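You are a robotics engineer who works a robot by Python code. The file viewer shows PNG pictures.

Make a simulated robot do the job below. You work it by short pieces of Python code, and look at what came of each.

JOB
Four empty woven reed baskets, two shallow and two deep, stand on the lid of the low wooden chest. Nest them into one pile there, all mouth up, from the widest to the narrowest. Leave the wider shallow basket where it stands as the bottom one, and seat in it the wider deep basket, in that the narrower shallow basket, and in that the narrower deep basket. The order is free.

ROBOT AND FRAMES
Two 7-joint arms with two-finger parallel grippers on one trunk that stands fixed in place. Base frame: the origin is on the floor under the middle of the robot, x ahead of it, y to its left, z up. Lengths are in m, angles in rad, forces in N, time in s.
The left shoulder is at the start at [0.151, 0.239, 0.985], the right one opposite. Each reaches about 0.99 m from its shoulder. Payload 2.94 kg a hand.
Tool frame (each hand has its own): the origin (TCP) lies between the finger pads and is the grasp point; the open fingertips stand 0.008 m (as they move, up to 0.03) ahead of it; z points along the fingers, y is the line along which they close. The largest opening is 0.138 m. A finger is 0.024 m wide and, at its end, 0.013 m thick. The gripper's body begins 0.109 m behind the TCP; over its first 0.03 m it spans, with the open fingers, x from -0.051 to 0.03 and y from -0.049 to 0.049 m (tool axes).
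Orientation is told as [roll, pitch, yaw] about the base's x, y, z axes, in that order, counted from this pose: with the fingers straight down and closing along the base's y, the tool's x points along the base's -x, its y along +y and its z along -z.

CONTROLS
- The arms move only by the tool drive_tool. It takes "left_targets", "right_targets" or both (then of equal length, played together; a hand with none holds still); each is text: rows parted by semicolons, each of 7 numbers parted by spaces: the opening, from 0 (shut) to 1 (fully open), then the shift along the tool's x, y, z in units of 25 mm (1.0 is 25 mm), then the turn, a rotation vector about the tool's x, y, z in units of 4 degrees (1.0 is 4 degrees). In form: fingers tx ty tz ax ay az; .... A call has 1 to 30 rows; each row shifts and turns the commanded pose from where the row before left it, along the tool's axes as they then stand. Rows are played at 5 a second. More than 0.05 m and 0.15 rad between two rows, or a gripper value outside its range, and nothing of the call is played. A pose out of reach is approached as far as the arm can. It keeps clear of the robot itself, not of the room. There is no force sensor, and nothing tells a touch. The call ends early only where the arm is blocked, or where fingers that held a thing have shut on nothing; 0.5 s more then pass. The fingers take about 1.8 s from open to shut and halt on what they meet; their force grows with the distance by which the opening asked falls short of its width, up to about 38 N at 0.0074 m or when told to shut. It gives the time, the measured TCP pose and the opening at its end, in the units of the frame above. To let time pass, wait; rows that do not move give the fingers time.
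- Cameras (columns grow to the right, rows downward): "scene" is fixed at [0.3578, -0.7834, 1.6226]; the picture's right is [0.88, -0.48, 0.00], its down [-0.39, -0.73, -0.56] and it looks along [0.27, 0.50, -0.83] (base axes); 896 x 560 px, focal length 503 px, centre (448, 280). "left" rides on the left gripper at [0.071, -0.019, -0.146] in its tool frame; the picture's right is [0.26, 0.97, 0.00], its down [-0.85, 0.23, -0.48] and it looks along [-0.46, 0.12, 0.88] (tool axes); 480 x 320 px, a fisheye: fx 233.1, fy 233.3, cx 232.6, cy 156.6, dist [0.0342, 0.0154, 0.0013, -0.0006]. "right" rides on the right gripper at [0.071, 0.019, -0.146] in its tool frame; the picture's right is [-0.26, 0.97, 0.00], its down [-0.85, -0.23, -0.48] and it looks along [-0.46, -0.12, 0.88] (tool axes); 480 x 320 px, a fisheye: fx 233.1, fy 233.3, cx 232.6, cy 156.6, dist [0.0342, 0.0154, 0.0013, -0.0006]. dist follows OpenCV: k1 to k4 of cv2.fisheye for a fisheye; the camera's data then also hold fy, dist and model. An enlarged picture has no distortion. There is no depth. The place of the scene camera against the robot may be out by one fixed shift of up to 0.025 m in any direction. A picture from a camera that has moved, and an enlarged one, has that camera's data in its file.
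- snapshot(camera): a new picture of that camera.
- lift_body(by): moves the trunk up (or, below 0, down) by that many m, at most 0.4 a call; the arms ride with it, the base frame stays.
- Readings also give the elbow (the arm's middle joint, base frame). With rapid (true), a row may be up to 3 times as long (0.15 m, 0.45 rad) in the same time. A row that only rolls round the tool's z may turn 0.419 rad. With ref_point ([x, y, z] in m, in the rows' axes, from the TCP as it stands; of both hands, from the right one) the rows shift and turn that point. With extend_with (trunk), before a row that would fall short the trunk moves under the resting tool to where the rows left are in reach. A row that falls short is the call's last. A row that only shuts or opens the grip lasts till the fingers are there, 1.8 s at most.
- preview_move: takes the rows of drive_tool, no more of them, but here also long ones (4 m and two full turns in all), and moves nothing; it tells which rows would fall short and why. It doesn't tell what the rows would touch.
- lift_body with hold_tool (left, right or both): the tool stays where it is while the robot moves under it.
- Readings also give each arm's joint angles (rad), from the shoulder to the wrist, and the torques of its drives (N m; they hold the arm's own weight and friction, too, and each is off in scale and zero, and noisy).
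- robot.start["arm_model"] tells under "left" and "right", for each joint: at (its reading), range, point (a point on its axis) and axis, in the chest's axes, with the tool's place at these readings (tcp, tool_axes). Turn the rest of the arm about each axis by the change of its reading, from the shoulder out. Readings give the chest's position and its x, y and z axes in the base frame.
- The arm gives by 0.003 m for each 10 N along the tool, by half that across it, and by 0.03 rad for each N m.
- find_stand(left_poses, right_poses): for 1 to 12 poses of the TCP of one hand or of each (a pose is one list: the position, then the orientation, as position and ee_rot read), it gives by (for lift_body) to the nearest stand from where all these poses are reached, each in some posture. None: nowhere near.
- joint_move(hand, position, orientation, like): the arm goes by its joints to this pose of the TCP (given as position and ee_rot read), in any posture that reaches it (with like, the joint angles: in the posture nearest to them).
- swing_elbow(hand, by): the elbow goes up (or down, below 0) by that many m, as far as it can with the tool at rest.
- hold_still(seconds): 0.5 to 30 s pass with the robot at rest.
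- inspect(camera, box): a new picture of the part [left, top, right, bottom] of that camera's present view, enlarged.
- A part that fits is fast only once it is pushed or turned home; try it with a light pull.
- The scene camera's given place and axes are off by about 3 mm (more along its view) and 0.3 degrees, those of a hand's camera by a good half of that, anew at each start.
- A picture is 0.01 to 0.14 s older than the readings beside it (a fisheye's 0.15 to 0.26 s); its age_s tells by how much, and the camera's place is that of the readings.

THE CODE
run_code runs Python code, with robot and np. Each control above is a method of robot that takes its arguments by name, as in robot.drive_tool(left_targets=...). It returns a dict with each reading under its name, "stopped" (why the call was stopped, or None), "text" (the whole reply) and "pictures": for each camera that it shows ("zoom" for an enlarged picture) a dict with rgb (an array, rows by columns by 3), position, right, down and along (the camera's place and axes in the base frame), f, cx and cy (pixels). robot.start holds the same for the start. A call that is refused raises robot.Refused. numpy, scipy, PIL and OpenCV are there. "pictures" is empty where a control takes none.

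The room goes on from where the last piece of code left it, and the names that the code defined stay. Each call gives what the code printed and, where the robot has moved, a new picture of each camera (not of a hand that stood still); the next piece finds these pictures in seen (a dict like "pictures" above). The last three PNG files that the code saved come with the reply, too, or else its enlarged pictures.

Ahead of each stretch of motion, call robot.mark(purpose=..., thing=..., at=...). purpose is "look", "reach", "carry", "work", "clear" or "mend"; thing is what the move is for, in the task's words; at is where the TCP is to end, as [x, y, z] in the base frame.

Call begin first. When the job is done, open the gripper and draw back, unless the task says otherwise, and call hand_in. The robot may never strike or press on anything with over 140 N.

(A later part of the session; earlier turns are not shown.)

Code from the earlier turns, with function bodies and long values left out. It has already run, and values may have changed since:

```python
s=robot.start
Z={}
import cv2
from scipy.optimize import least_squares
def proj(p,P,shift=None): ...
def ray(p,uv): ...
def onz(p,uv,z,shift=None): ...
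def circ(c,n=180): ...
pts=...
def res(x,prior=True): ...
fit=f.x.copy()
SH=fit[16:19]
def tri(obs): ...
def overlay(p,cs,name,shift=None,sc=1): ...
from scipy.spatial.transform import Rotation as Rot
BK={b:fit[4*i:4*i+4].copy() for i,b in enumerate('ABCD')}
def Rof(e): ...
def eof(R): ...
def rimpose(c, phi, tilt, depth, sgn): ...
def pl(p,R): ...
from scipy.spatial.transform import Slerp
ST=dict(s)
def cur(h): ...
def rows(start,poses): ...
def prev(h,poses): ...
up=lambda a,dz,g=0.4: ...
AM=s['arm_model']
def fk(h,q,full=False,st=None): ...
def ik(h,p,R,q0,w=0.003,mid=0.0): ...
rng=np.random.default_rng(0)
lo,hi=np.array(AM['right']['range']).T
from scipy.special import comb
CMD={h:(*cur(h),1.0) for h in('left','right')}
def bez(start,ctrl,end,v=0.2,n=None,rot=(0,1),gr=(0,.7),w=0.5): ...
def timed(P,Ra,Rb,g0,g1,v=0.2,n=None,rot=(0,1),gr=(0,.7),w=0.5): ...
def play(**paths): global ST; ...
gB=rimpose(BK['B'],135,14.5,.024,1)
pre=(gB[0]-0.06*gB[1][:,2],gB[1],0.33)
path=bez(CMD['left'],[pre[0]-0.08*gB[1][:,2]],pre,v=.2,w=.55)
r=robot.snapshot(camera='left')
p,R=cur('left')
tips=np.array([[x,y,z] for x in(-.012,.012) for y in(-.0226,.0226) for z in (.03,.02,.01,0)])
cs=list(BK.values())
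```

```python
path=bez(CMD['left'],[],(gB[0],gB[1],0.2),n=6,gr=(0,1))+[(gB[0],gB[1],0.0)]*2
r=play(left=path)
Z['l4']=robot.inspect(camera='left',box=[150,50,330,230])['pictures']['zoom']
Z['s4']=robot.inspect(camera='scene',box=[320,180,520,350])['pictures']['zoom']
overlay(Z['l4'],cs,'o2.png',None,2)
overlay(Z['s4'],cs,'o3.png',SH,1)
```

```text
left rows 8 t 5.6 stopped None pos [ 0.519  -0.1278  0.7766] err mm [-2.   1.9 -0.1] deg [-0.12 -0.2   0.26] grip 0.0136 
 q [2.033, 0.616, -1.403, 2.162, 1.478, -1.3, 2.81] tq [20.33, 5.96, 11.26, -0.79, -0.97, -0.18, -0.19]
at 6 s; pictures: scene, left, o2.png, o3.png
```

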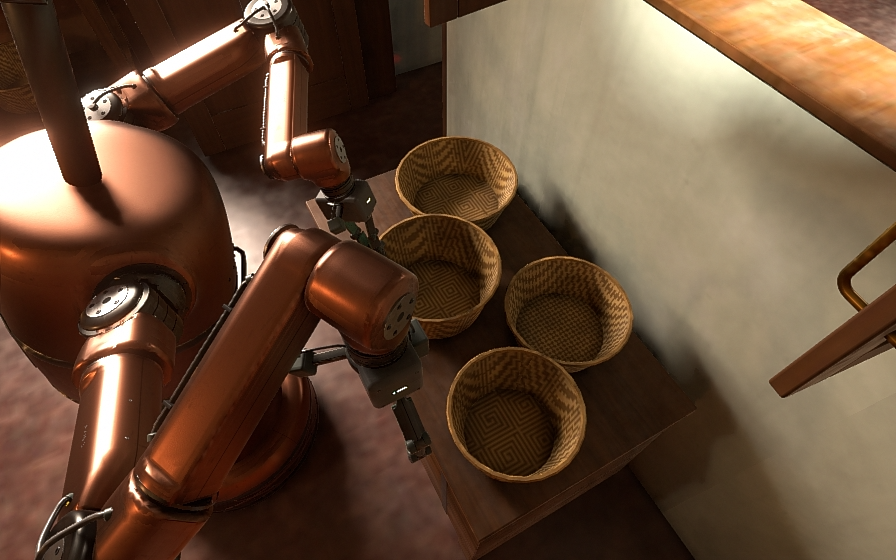

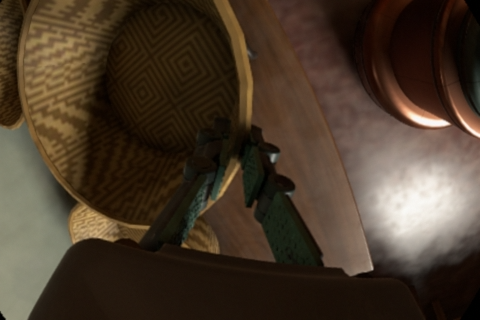

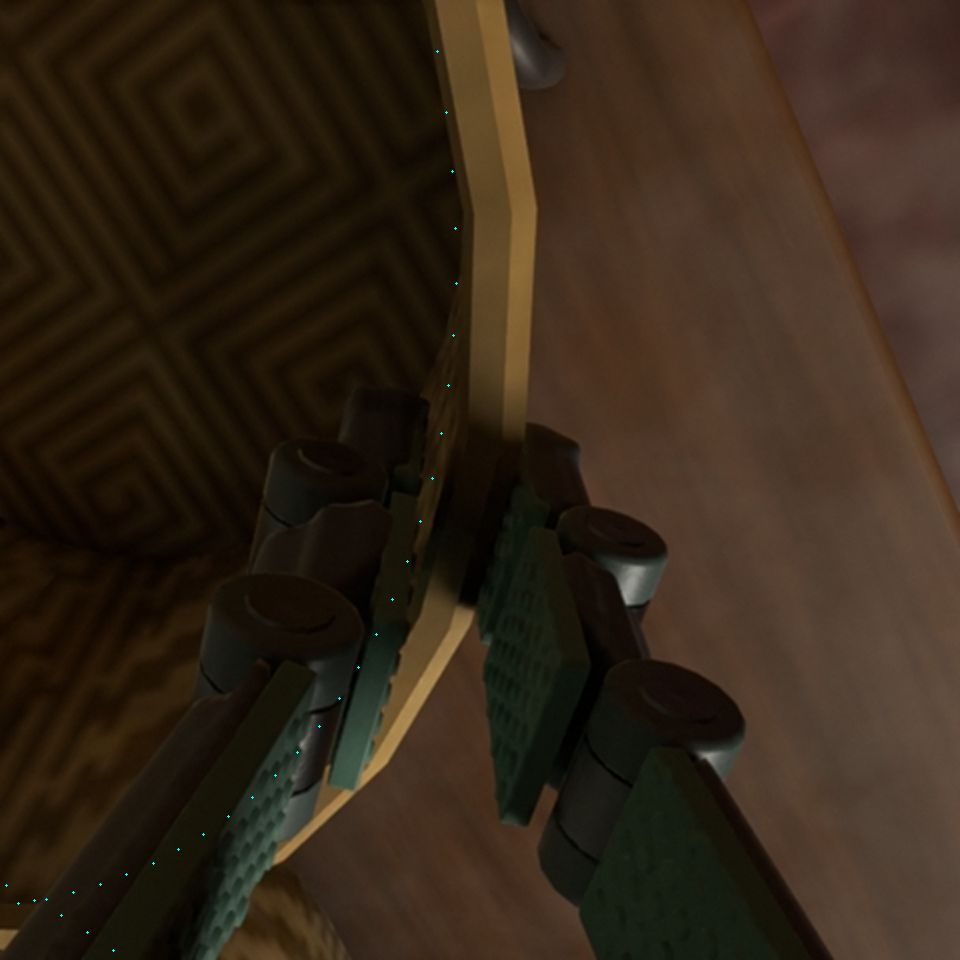

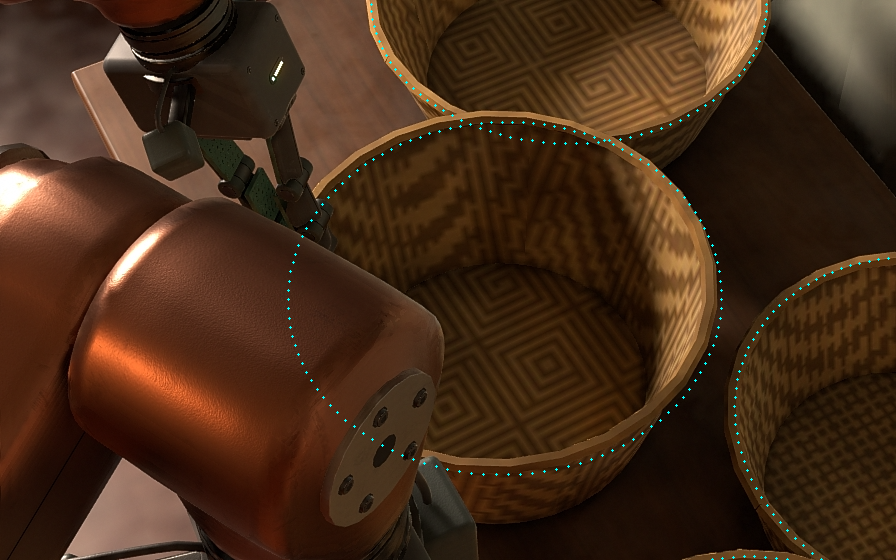

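```python
pB=rimpose(np.r_[BK['A'][:2],.777,BK['B'][3]],135,14.5,.024,1)
robot.mark(purpose='carry',thing='wider deep basket',at=pB[0].tolist())
r=play(left=bez(CMD['left'],[],(gB[0]+[0,0,.06],gB[1],0),n=5))
Z['l5']=robot.snapshot(camera='left')['pictures']['left']
Z['l6']=robot.inspect(camera='left',box=[150,50,330,230])['pictures']['zoom']
Z['s5']=robot.inspect(camera='scene',box=[320,160,520,330])['pictures']['zoom']
cb=BK['B']+[-.005,.005,.06,0]
overlay(Z['l5'],[cb],'o1.png',None,2)
overlay(Z['l6'],[cb],'o2.png',None,2)
overlay(Z['s5'],[cb],'o3.png',SH,1)
```

```text
left rows 5 t 7.1 stopped None pos [ 0.5205 -0.1274  0.8367] err mm [-0.5  2.3 -0. ] deg [0.16 0.25 0.21] grip 0.0136 
 q [2.115, 0.642, -1.316, 2.117, 1.635, -1.356, 2.749] tq [21.19, 7.05, 12.27, -2.41, -1.42, 0.08, -0.1]
at 7 s; pictures: scene, left, o1.png, o2.png, o3.png
```

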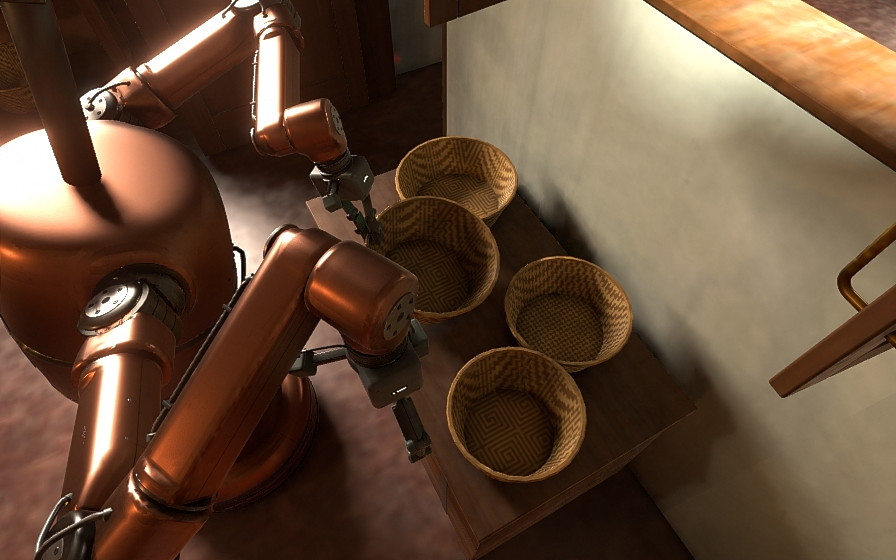

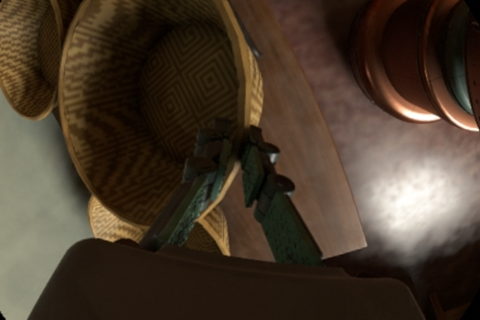

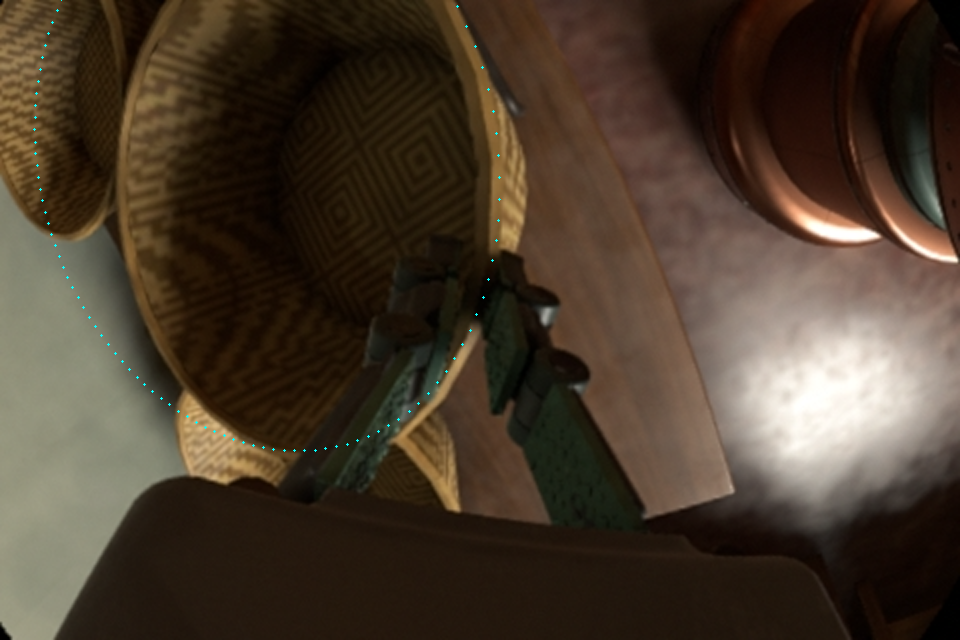

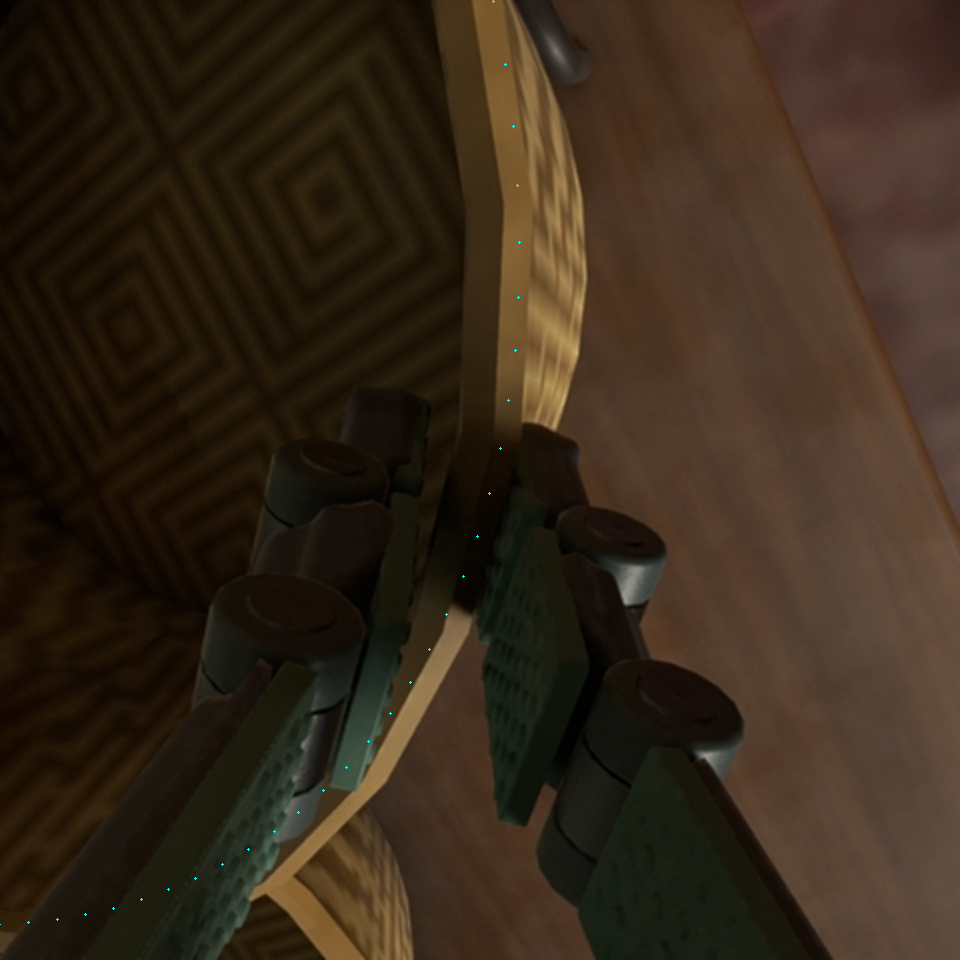

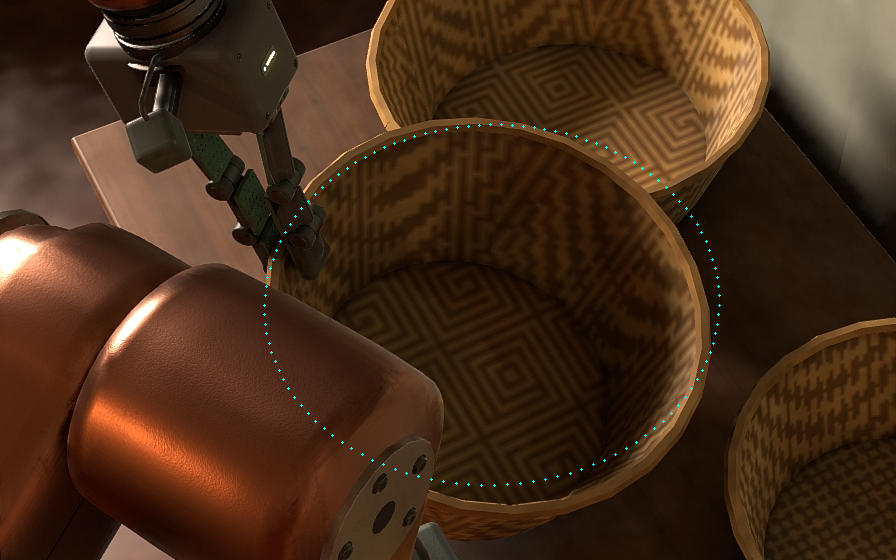

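```python
def nrm(x): 
    n=np.array([x[3],x[4],1.]);return n/np.linalg.norm(n)
def fitpose(obs,Rr,x0,floor=None,H=None,rf=None):
    def rr(x):
        n=nrm(x);o=[]
        for ob,c,rad in ((obs,x[:3],Rr),)+(((floor,x[:3]-n*H,rf),) if floor else ()):
          for k,uv in ob.items():
            p=Z[k];d=ray(p,uv);e=p['position']+(SH if k[0]=='s' else 0)
            P=e+d*(((c-e)@n)/(d@n))[:,None];o+=list((np.linalg.norm(P-c,axis=1)-rad)*1000)
        return o
    g=least_squares(rr,list(x0)+[0,0],loss='soft_l1');n=nrm(g.x)
    print('centre',g.x[:3].round(4),'tilt',np.degrees(np.arccos(n[2])).round(1),'toward',np.degrees(np.arctan2(n[1],n[0])).round(0),'rms',np.std(g.fun).round(2),'mean',np.mean(g.fun).round(2))
    return g.x[:3],n
def ring(c,n,r,N=120):
    a=np.cross([0,1,0],n);a/=np.linalg.norm(a);b=np.cross(n,a);t=np.linspace(0,2*np.pi,N,endpoint=False)
    return c+r*(np.cos(t)[:,None]*a+np.sin(t)[:,None]*b)
h2=lambda L:[((u+.5)/2-.5,(v+.5)/2-.5) for u,v in L]
c,n=fitpose({'s5':[(320,178),(365,144),(420,126),(470,123),(530,128),(590,150),(640,190),(685,255),(704,330),(692,400),(650,462),(580,499),(510,508),(450,500),(272,270)],
 'l5':h2([(165,15),(135,80),(122,170),(128,255),(160,345),(210,410),(270,444)]),'l6':h2([(472,20),(498,200),(492,400),(410,680),(330,830),(275,880)])},BK['B'][3],cb[:3])
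print('lowest',ring(c-n*.133,n,.107)[:,2].min())
p,R=cur('left');T=(ring(c,n,.1383,720)-p)@R;print('rim in tool',T[np.argmin(np.linalg.norm(T,axis=1))],(c-p)@R,n@R)
overlay(Z['s5'],[ring(c,n,.1383),ring(c-n*.133,n,.107)],'o3.png',SH,1)
overlay(Z['l5'],[ring(c,n,.1383),ring(c-n*.133,n,.107)],'o1.png',None,2)
```

```text
centre [ 0.6212 -0.212   0.8003] tilt 14.4 toward -64.0 rms 1.49 mean -0.12
lowest 0.6449104116403401
rim in tool [0.00018651 0.00422576 0.00392692] [-0.01096036 -0.11812118  0.06743961] [ 0.08239719 -0.4650741  -0.88142883]
at 7 s; pictures: o3.png, o1.png
```

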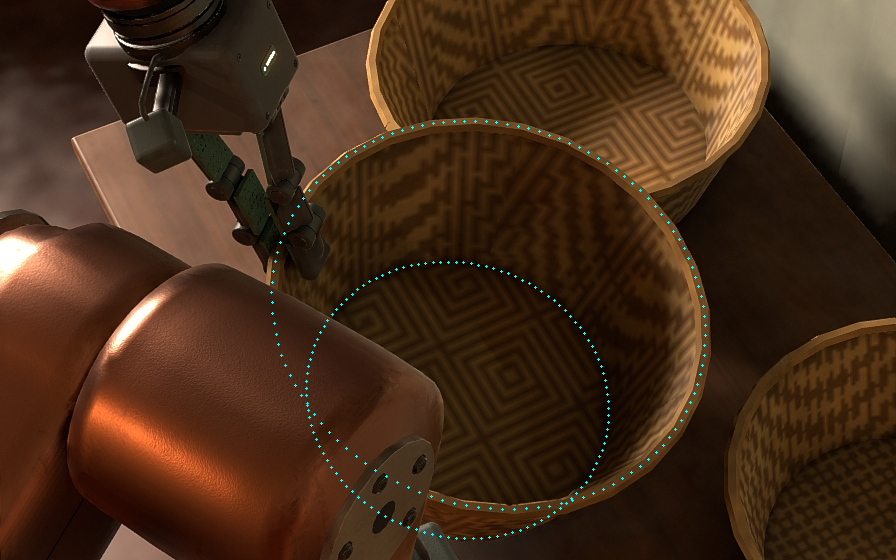

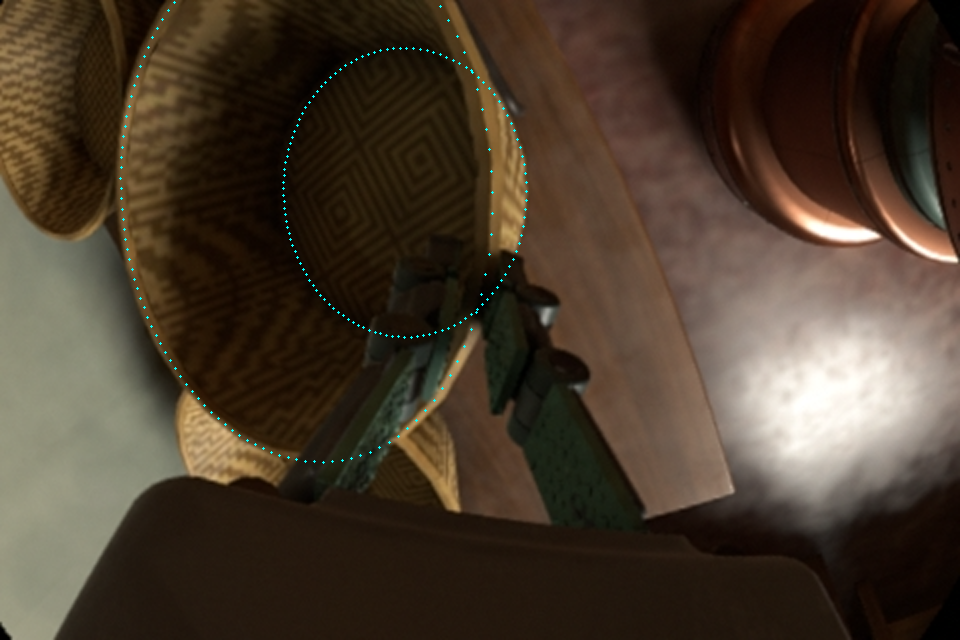

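```python
def inhand(h,c,n):
    p,R=cur(h);return (c-p)@R,n@R
def place(h,ih,ct,nt=(0,0,1),yaw=0):
    # commanded pose that puts the held rim centre at ct with axis nt (keeps the present command-vs-reading offset)
    p,R=cur(h);n=R@ih[1];nt=np.array(nt,float);nt/=np.linalg.norm(nt)
    Y=Rot.from_euler('z',yaw,degrees=True).as_matrix();n=Y@n
    ax=np.cross(n,nt);D=Rot.from_rotvec(ax/max(np.linalg.norm(ax),1e-9)*np.arcsin(np.linalg.norm(ax))).as_matrix()@Y
    return np.array(ct)-D@R@ih[0]+(CMD[h][0]-p),D@CMD[h][1]
ih=inhand('left',c,n)
t=place('left',ih,[*BK['A'][:2],0.915]);print(t[0],eof(t[1]))
p0=CMD['left'][0]
path=bez(CMD['left'],[p0+[0,0,.10],p0+[0,0,.13],(p0+t[0])/2*[1,1,0]+[0,0,.945]],(*t,0),v=.17,rot=(0,.4),w=.6)
for q,Q,g in path:
    cc=q+Q@ih[0];nn=Q@ih[1];b=ring(cc-nn*.133,nn,.107);print(cc.round(3),round(b[:,2].min(),3),round(np.hypot(*(b[:,:2]-BK['A'][:2]).T).min(),3))
print(robot.preview_move(left_targets=rows(CMD['left'][:2],path))['text'])
```

```text
[0.69917058 0.10109727 0.92042505] [-0.49084957  0.0806709   0.77575673]
[ 0.622 -0.215  0.805] 0.651 0.172
[ 0.622 -0.215  0.818] 0.665 0.173
[ 0.622 -0.216  0.838] 0.687 0.174
[ 0.624 -0.216  0.864] 0.716 0.175
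[ 0.628 -0.211  0.894] 0.749 0.17
[ 0.641 -0.196  0.92 ] 0.781 0.154
[ 0.659 -0.173  0.936] 0.802 0.127
[ 0.679 -0.148  0.941] 0.807 0.096
[ 0.699 -0.122  0.939] 0.806 0.063
[ 0.719 -0.096  0.936] 0.803 0.031
[ 0.738 -0.072  0.932] 0.799 0.001
[ 0.755 -0.049  0.928] 0.795 0.028
[ 0.77  -0.029  0.924] 0.791 0.054
[ 0.783 -0.013  0.921] 0.787 0.075
[0.793 0.    0.918] 0.785 0.091
[0.8   0.009 0.916] 0.783 0.101
[0.802 0.011 0.916] 0.782 0.104
every row is in reach
at 7 s; pictures: scene
```

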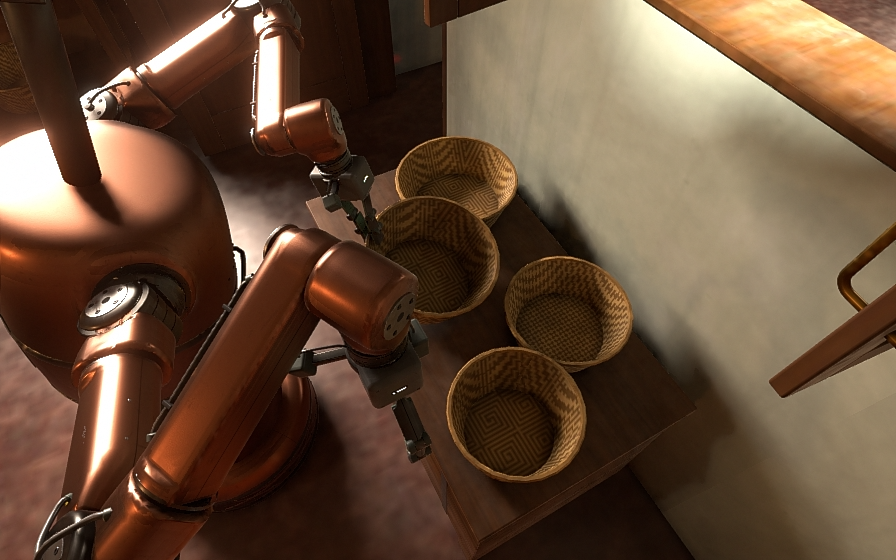

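```python
r=play(left=path)
Z['l5']=robot.snapshot(camera='left')['pictures']['left']
Z['l6']=robot.inspect(camera='left',box=[150,50,330,230])['pictures']['zoom']
Z['s5']=robot.inspect(camera='scene',box=[360,70,560,240])['pictures']['zoom']
p,R=cur('left');c=p+R@ih[0];n=R@ih[1]
rs=[ring(c,n,.1383),ring(c-n*.133,n,.107)]
overlay(Z['l5'],rs,'o1.png',None,2)
overlay(Z['l6'],rs,'o2.png',None,2)
overlay(Z['s5'],rs+[BK['A']],'o3.png',SH,1)
```

```text
left rows 17 t 10.9 stopped None pos [0.6988 0.1034 0.9208] err mm [-0.4  2.3  0.4] deg [ 0.3  -0.08  0.17] grip 0.0131 
 q [1.888, 1.239, -1.117, 1.986, 1.763, -1.255, 2.03] tq [21.07, 5.84, 13.12, -2.26, -1.26, 0.79, -0.14]
at 11 s; pictures: scene, left, o1.png, o2.png, o3.png
```

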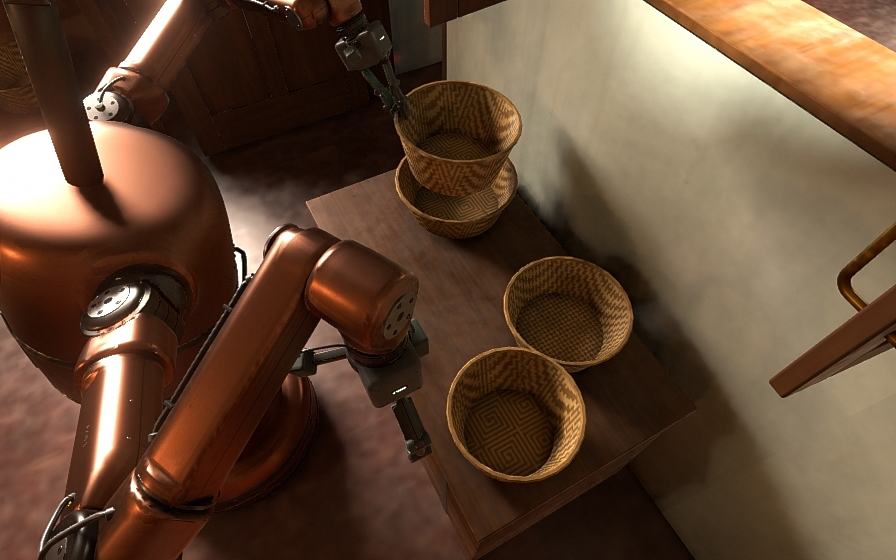

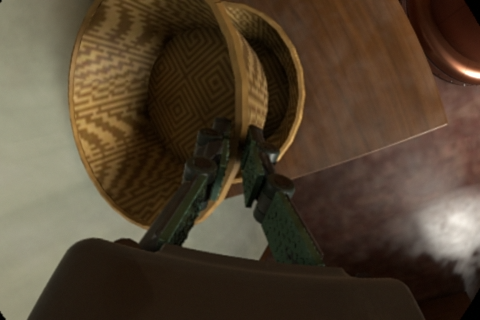

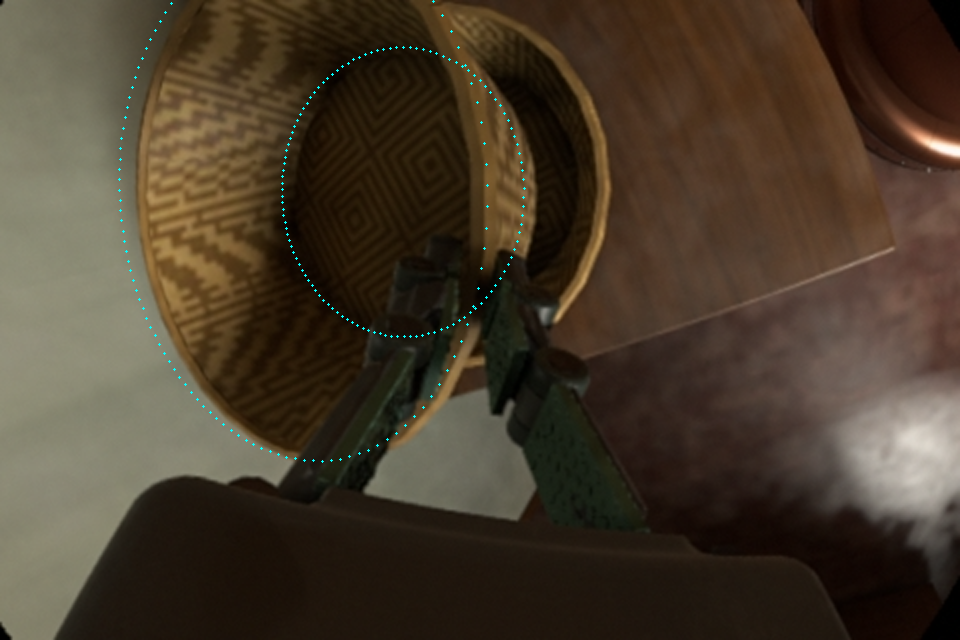

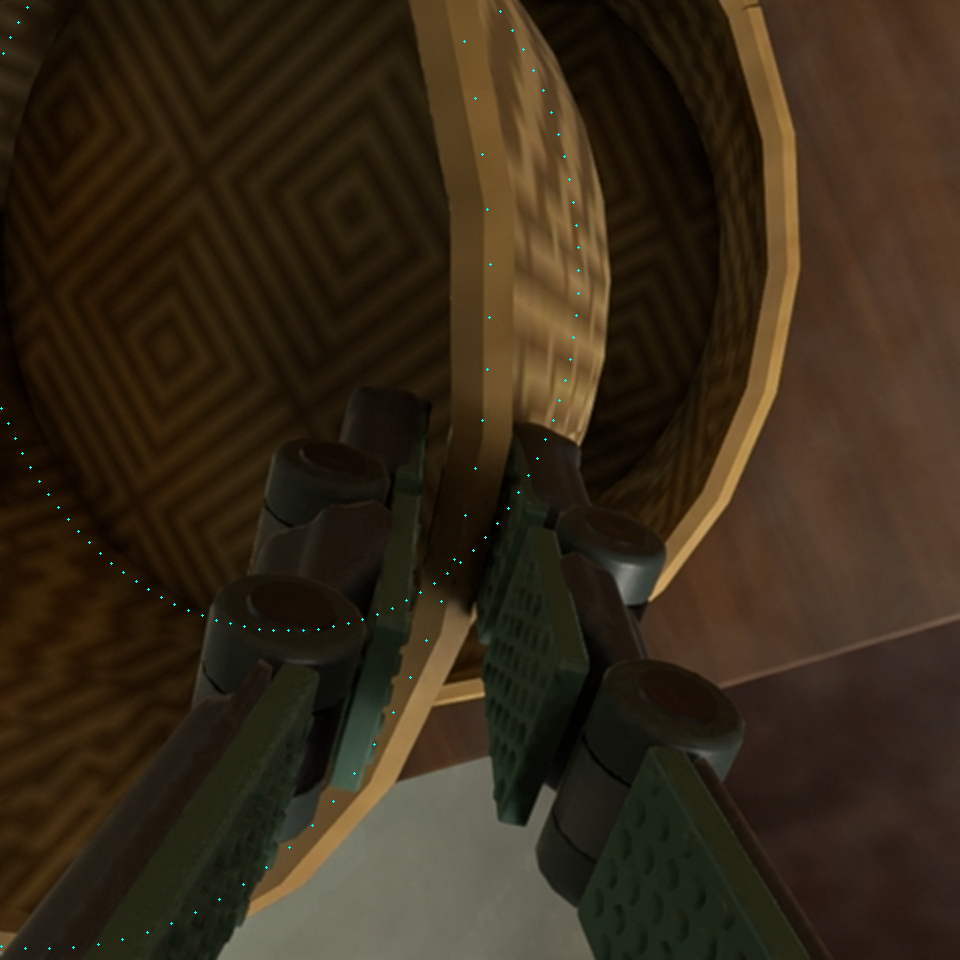

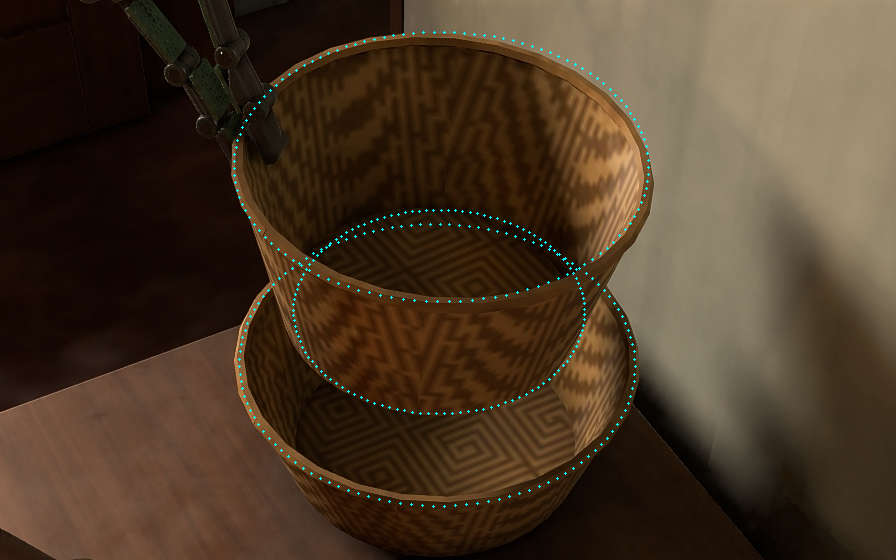

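```python
Z['sA']=Z['s5'];Z['lA']=Z['l5'];Z['lAz']=Z['l6']
pts['A']['s1']=[q for q in pts['A']['s1'] if q!=(380,258)]
pts['A']['sA']=[(272,287),(250,320),(240,358),(247,400),(275,443),(315,473),(370,493),(440,501),(500,496),(555,476),(600,444),(626,405),(634,360),(625,320),(608,292)]
pts['A']['lA']=h2([(470,12),(520,33),(565,75),(593,128),(604,185),(594,245),(570,298)])
pts['A']['lAz']=h2([(745,10),(780,135),(784,265),(762,392),(718,495),(670,565),(460,692)])
pts['A']['l3']=h2([(160,797),(240,850),(325,940)])
pts['B']['l3']=h2([(438,10),(457,135),(452,310),(412,455),(350,565),(275,648)])
pts['B']['l2']=h2([(120,10),(102,80),(101,170),(125,250),(165,315),(230,362),(290,377)])
pts['C']['l2']=h2([(5,190),(30,225),(60,234),(88,222)])
f=least_squares(res,fit,loss='soft_l1');print(f.x[:16].reshape(4,4).round(4),f.x[16:],np.std(f.fun))
fit=f.x.copy();SH=fit[16:19];BK={b:fit[4*i:4*i+4].copy() for i,b in enumerate('ABCD')}
obsB={'s5':[(280,80),(330,53),(400,40),(470,43),(540,62),(600,97),(635,140),(649,185),(635,235),(595,275),(540,298),(470,307),(400,302),(330,280),(275,243),(243,195),(238,160)],
 'l5':h2([(190,10),(157,80),(143,170),(149,255),(178,340),(225,410),(275,447)]),'l6':h2([(450,20),(481,200),(482,400),(405,690),(345,815),(280,878)])}
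c,n=fitpose(obsB,BK['B'][3],c)
p,R=cur('left');T=(ring(c,n,.1383,720)-p)@R;print('rim in tool',T[np.argmin(np.linalg.norm(T,axis=1))],(c-p)@R,n@R)
overlay(Z['s5'],[ring(c,n,BK['B'][3]),ring(c-n*.133,n,.107),BK['A'],np.r_[BK['A'][:2],.638,.116]],'o3.png',SH,1)
```

```text
[[ 0.8018  0.0143  0.7353  0.1492]
 [ 0.6197 -0.2284  0.7703  0.1382]
 [ 0.8208 -0.4292  0.7395  0.128 ]
 [ 0.5975 -0.5684  0.7694  0.1182]] [-0.01432782 -0.00138842  0.00651361] 1.924604451773836
centre [0.8043 0.0167 0.9067] tilt 3.7 toward -34.0 rms 1.06 mean 0.59
rim in tool [-0.00057427  0.0036996   0.00381558] [-0.0151572  -0.11387756  0.0751587 ] [ 0.06276085 -0.52340481 -0.84976967]
at 11 s; pictures: o3.png
```

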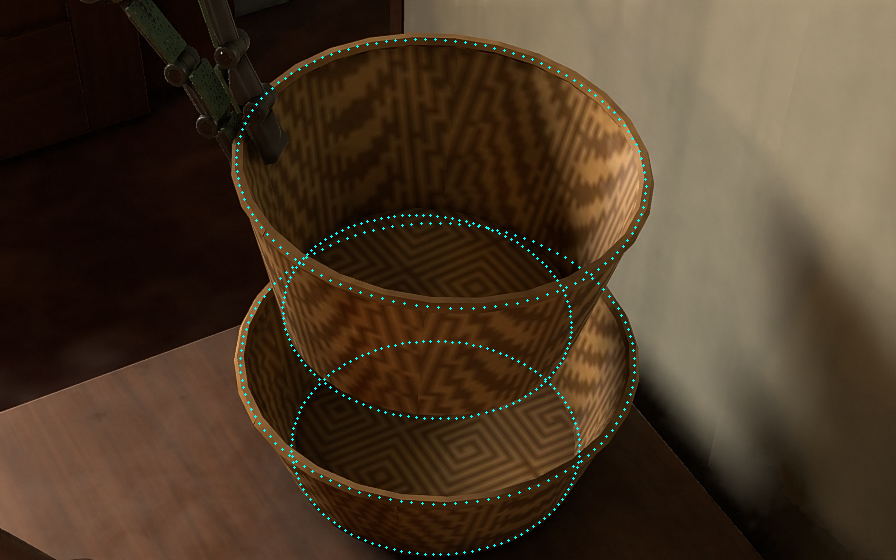

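```python
ih=inhand('left',c,n)
t=place('left',ih,[*BK['A'][:2],0.780])
path=bez(CMD['left'],[t[0]+[0,0,.06]],(*t,0),n=11,rot=(0,.5))
r=play(left=path)
def look(h,Rr,H,rb,box=[370,105,550,245],extra=[]):
    k=h[0]
    Z[k+'5']=robot.snapshot(camera=h)['pictures'][h]
    Z[k+'6']=robot.inspect(camera=h,box=[150,50,330,230])['pictures']['zoom']
    Z['s5']=robot.inspect(camera='scene',box=box)['pictures']['zoom']
    p,R=cur(h);c=p+R@ih[0];n=R@ih[1];print('expected',c.round(4),n.round(3))
    rs=[ring(c,n,Rr,60),ring(c-n*H,n,rb,60)]
    overlay(Z[k+'5'],rs,'o1.png',None,2);overlay(Z[k+'6'],rs,'o2.png',None,2);overlay(Z['s5'],rs+extra,'o3.png',SH,1)
    return c,n
c,n=look('left',.1382,.133,.107,extra=[BK['A']])
```

```text
left rows 11 t 13.4 stopped None pos [0.6941 0.1011 0.784 ] err mm [-2.1  2.  -0.8] deg [-0.03  0.03 -0.17] grip 0.0131 
 q [1.634, 1.251, -1.227, 2.142, 1.422, -0.983, 2.119] tq [19.99, 7.2, 12.84, -0.67, -1.41, 0.68, -0.02]
expected [0.7995 0.0133 0.7791] [0.002 0.006 1.   ]
at 13 s; pictures: scene, left, o1.png, o2.png, o3.png
```

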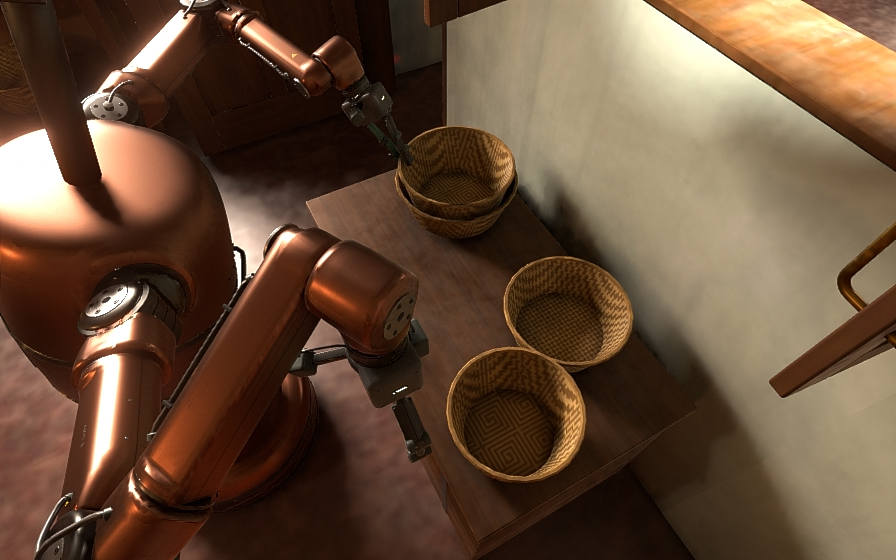

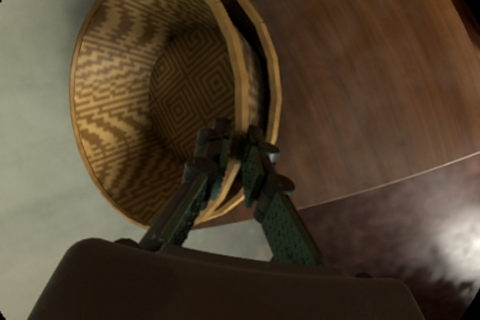

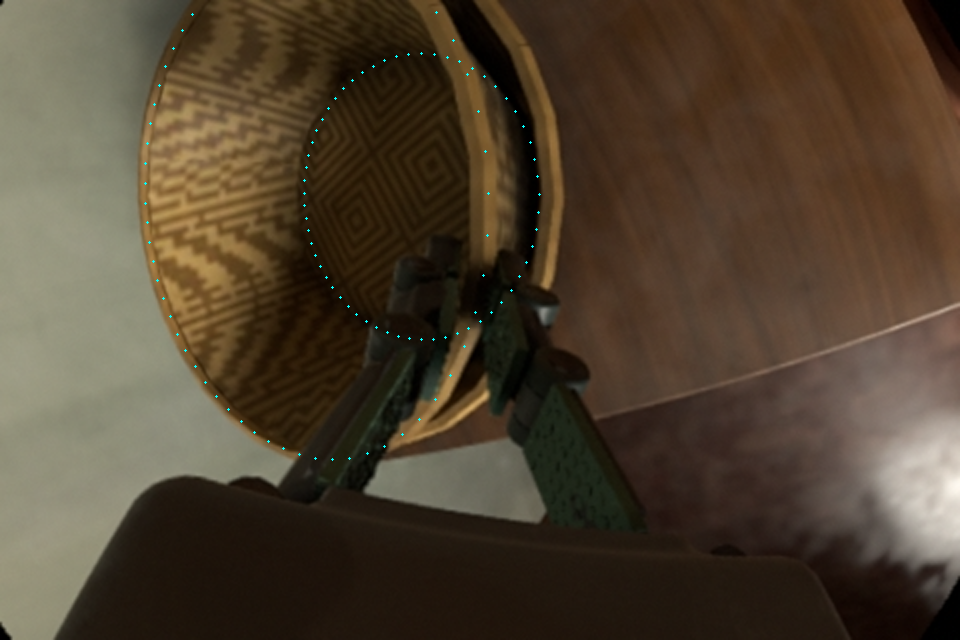

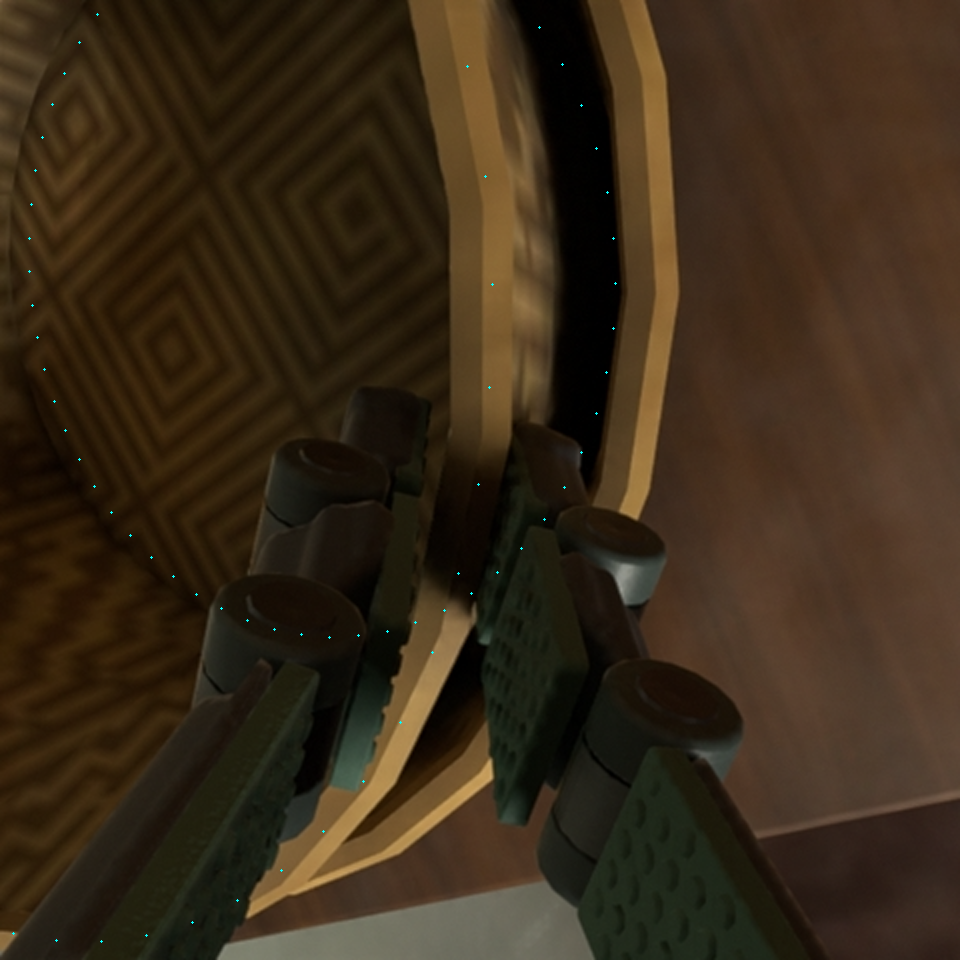

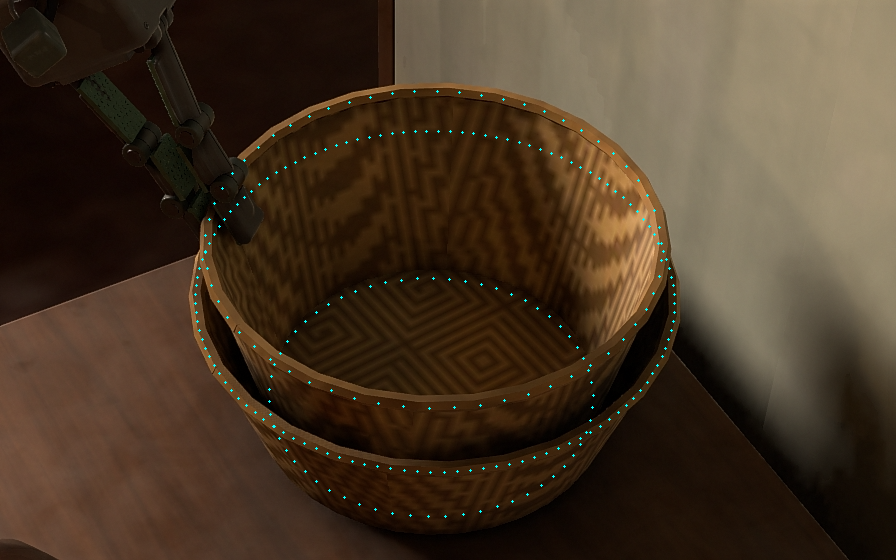

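```python
old=Z['l6']
def flow(a,b,box):
    l,t,r_,bt=box;g=lambda p:cv2.cvtColor(p['rgb'],cv2.COLOR_RGB2GRAY)[t:bt,l:r_].astype(np.float32)
    return cv2.phaseCorrelate(g(a),g(b),cv2.createHanningWindow((r_-l,bt-t),cv2.CV_32F))
r=play(left=bez(CMD['left'],[],(CMD['left'][0]+[0.001,0,-.005],CMD['left'][1],0),n=2))
Z['l6']=robot.inspect(camera='left',box=[150,50,330,230])['pictures']['zoom']
print(flow(old,Z['l6'],(20,20,170,200)))
```

```text
left rows 2 t 14.1 stopped None pos [0.6943 0.1019 0.7824] err mm [-2.9  2.8  2.6] deg [-0.28 -0.21 -0.09] grip 0.0131 
 q [1.625, 1.251, -1.227, 2.142, 1.412, -0.976, 2.121] tq [18.24, 6.28, 10.87, -0.49, -1.07, 0.34, -0.03]
((-0.0890076255871719, -0.025343982555611433), 0.7873233119823314)
at 14 s; pictures: scene, 060_zoom.png
```

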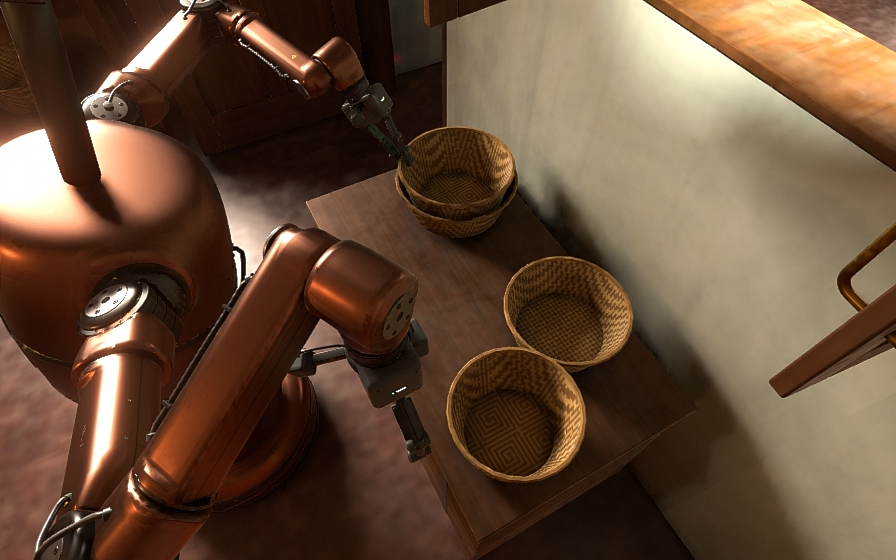

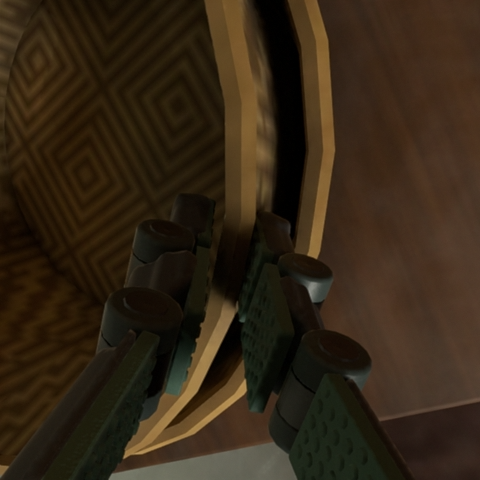

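```python
p0,Rl,_=CMD['left'];park=np.array([.62,.26,.93])
robot.mark(purpose='clear',thing='wider deep basket',at=park.tolist())
path=[(p0,Rl,.19)]+bez((p0,Rl,.19),[p0-.09*Rl[:,2],p0-.13*Rl[:,2]],(park,Rl,.4),n=10,gr=(.45,1))
r=play(left=path)
Z['l5']=robot.snapshot(camera='left')['pictures']['left']
Z['s5']=robot.inspect(camera='scene',box=[370,105,550,245])['pictures']['zoom']
u=proj(Z['l5'],circ(np.r_[BK['A'][:2],.76,.17]));print(u.min(0),u.max(0))
LB=[max(0,int(u[:,0].min())),max(0,int(u[:,1].min())),int(u[:,0].max()),int(u[:,1].max())]
Z['l7']=robot.inspect(camera='left',box=LB)['pictures']['zoom']
cs=[BK['A'],np.r_[BK['A'][:2],.7775,.1382]]
overlay(Z['l7'],cs,'o2.png',None,2);overlay(Z['s5'],cs,'o3.png',SH,1)
```

```text
left rows 11 t 17.3 stopped None pos [0.618  0.263  0.9296] err mm [-2.   3.  -0.4] deg [-0.03  0.11  0.11] grip 0.0553 
 q [1.733, 1.754, -1.009, 2.208, 2.004, -1.147, 1.723] tq [12.96, 5.05, 11.05, -3.69, -0.78, 0.54, -0.16]
[105.37697477 -41.07825133] [227.62108215 130.89179406]
at 17 s; pictures: scene, left, o2.png, o3.png
```

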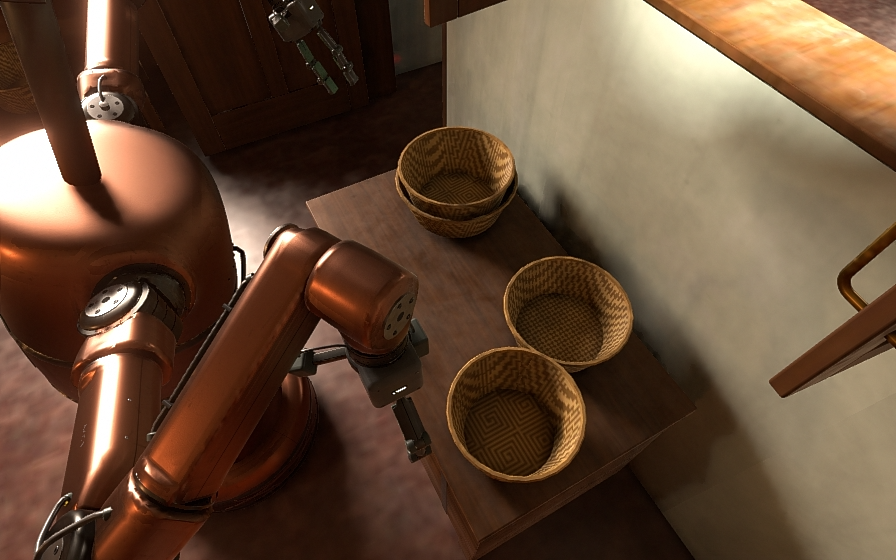

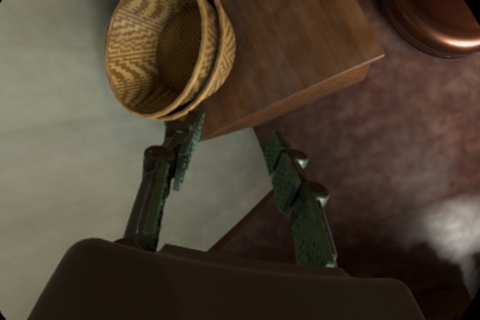

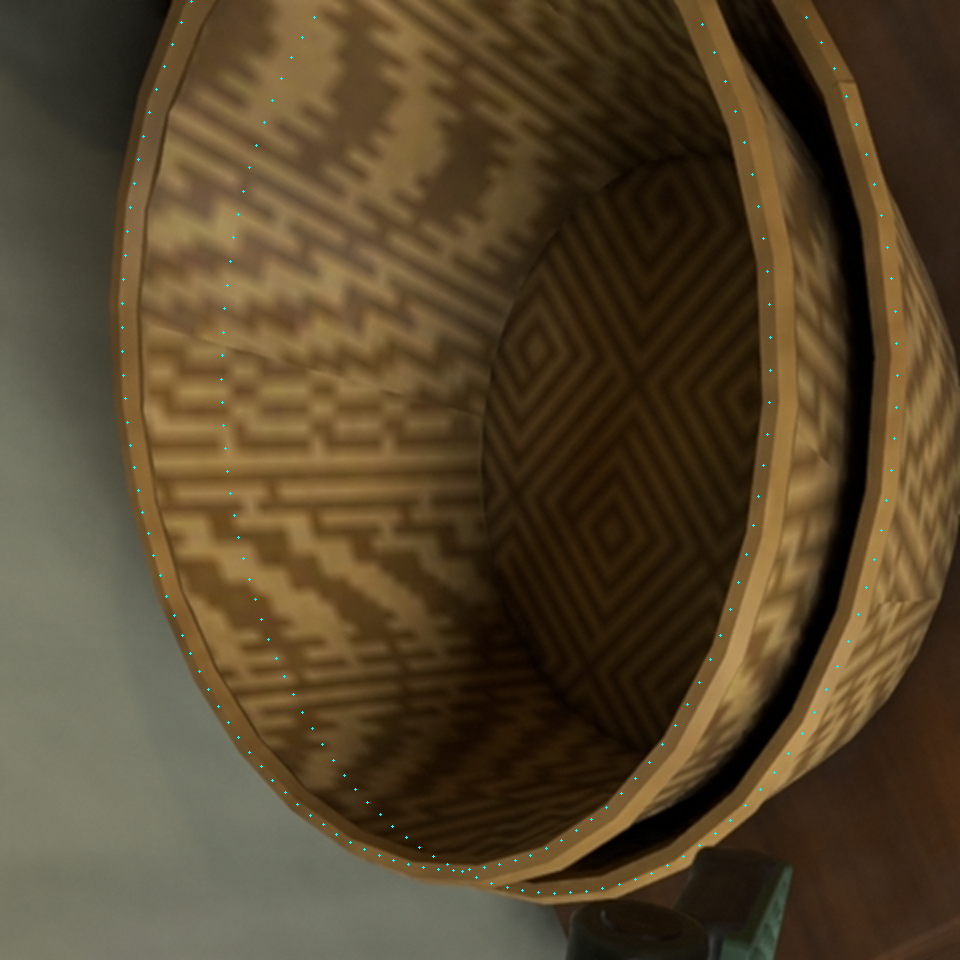

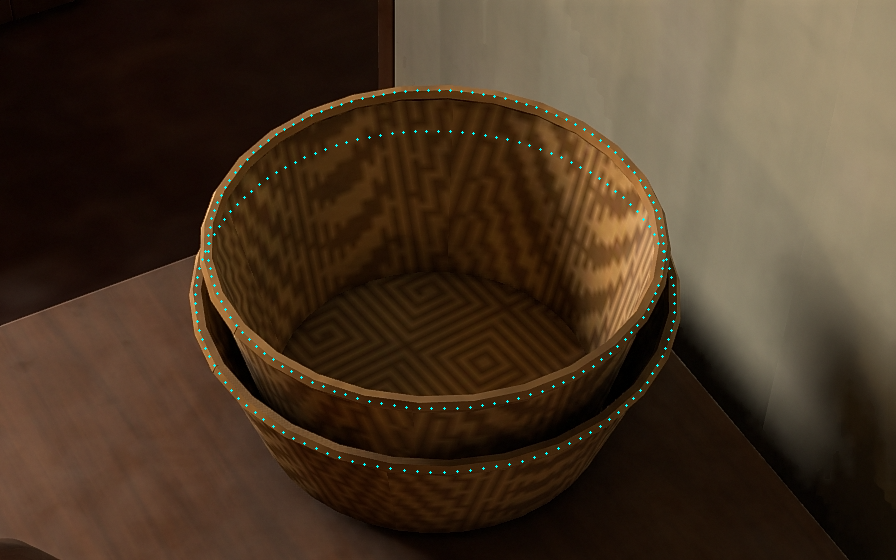

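```python
obs={'s5':[(240,168),(275,133),(330,106),(395,92),(470,95),(540,113),(600,147),(640,190),(661,240),(652,295),(615,345),(560,381),(500,398),(430,403),(360,395),(295,370),(245,330),(215,285),(206,240),(215,203)],
 'l7':h2([(185,20),(150,110),(130,220),(125,320),(135,450),(165,580),(215,695),(290,795),(360,848),(430,872),(540,862),(620,812),(690,725),(745,590),(775,440),(776,280),(745,120),(705,20)])}
cB,nB=fitpose(obs,.1382,[.8,.014,.777])
def az(k,uv,c): 
    P=onz(Z[k],uv,c[2],SH if k[0]=='s' else None)[0];return np.degrees(np.arctan2(P[1]-c[1],P[0]-c[0]))
print('seams B',az('s5',(236,326),cB),'C',az('sB',(622,381),BK['C']),'D',az('sD',(97,250),BK['D']),'A',az('l7',h2([(843,81)]),BK['A']),'B before',az('l1',h2([(418,212)]),BK['B']))
Z['sC']=robot.inspect(camera='scene',box=[495,250,645,380])['pictures']['zoom']
overlay(Z['sC'],[ring(BK['C'][:3],np.array([0,0,1.]),.128,48),np.r_[BK['C'][:2],.644,.096]],'o3.png',SH,1)
```

```text
centre [0.8015 0.0166 0.7768] tilt 0.9 toward 64.0 rms 1.15 mean 0.01
seams B -175.87399360772713 C 179.6265546058374 D 179.64495739244256 A -178.68672791223716 B before 179.86463577432485
at 17 s; pictures: o3.png
```

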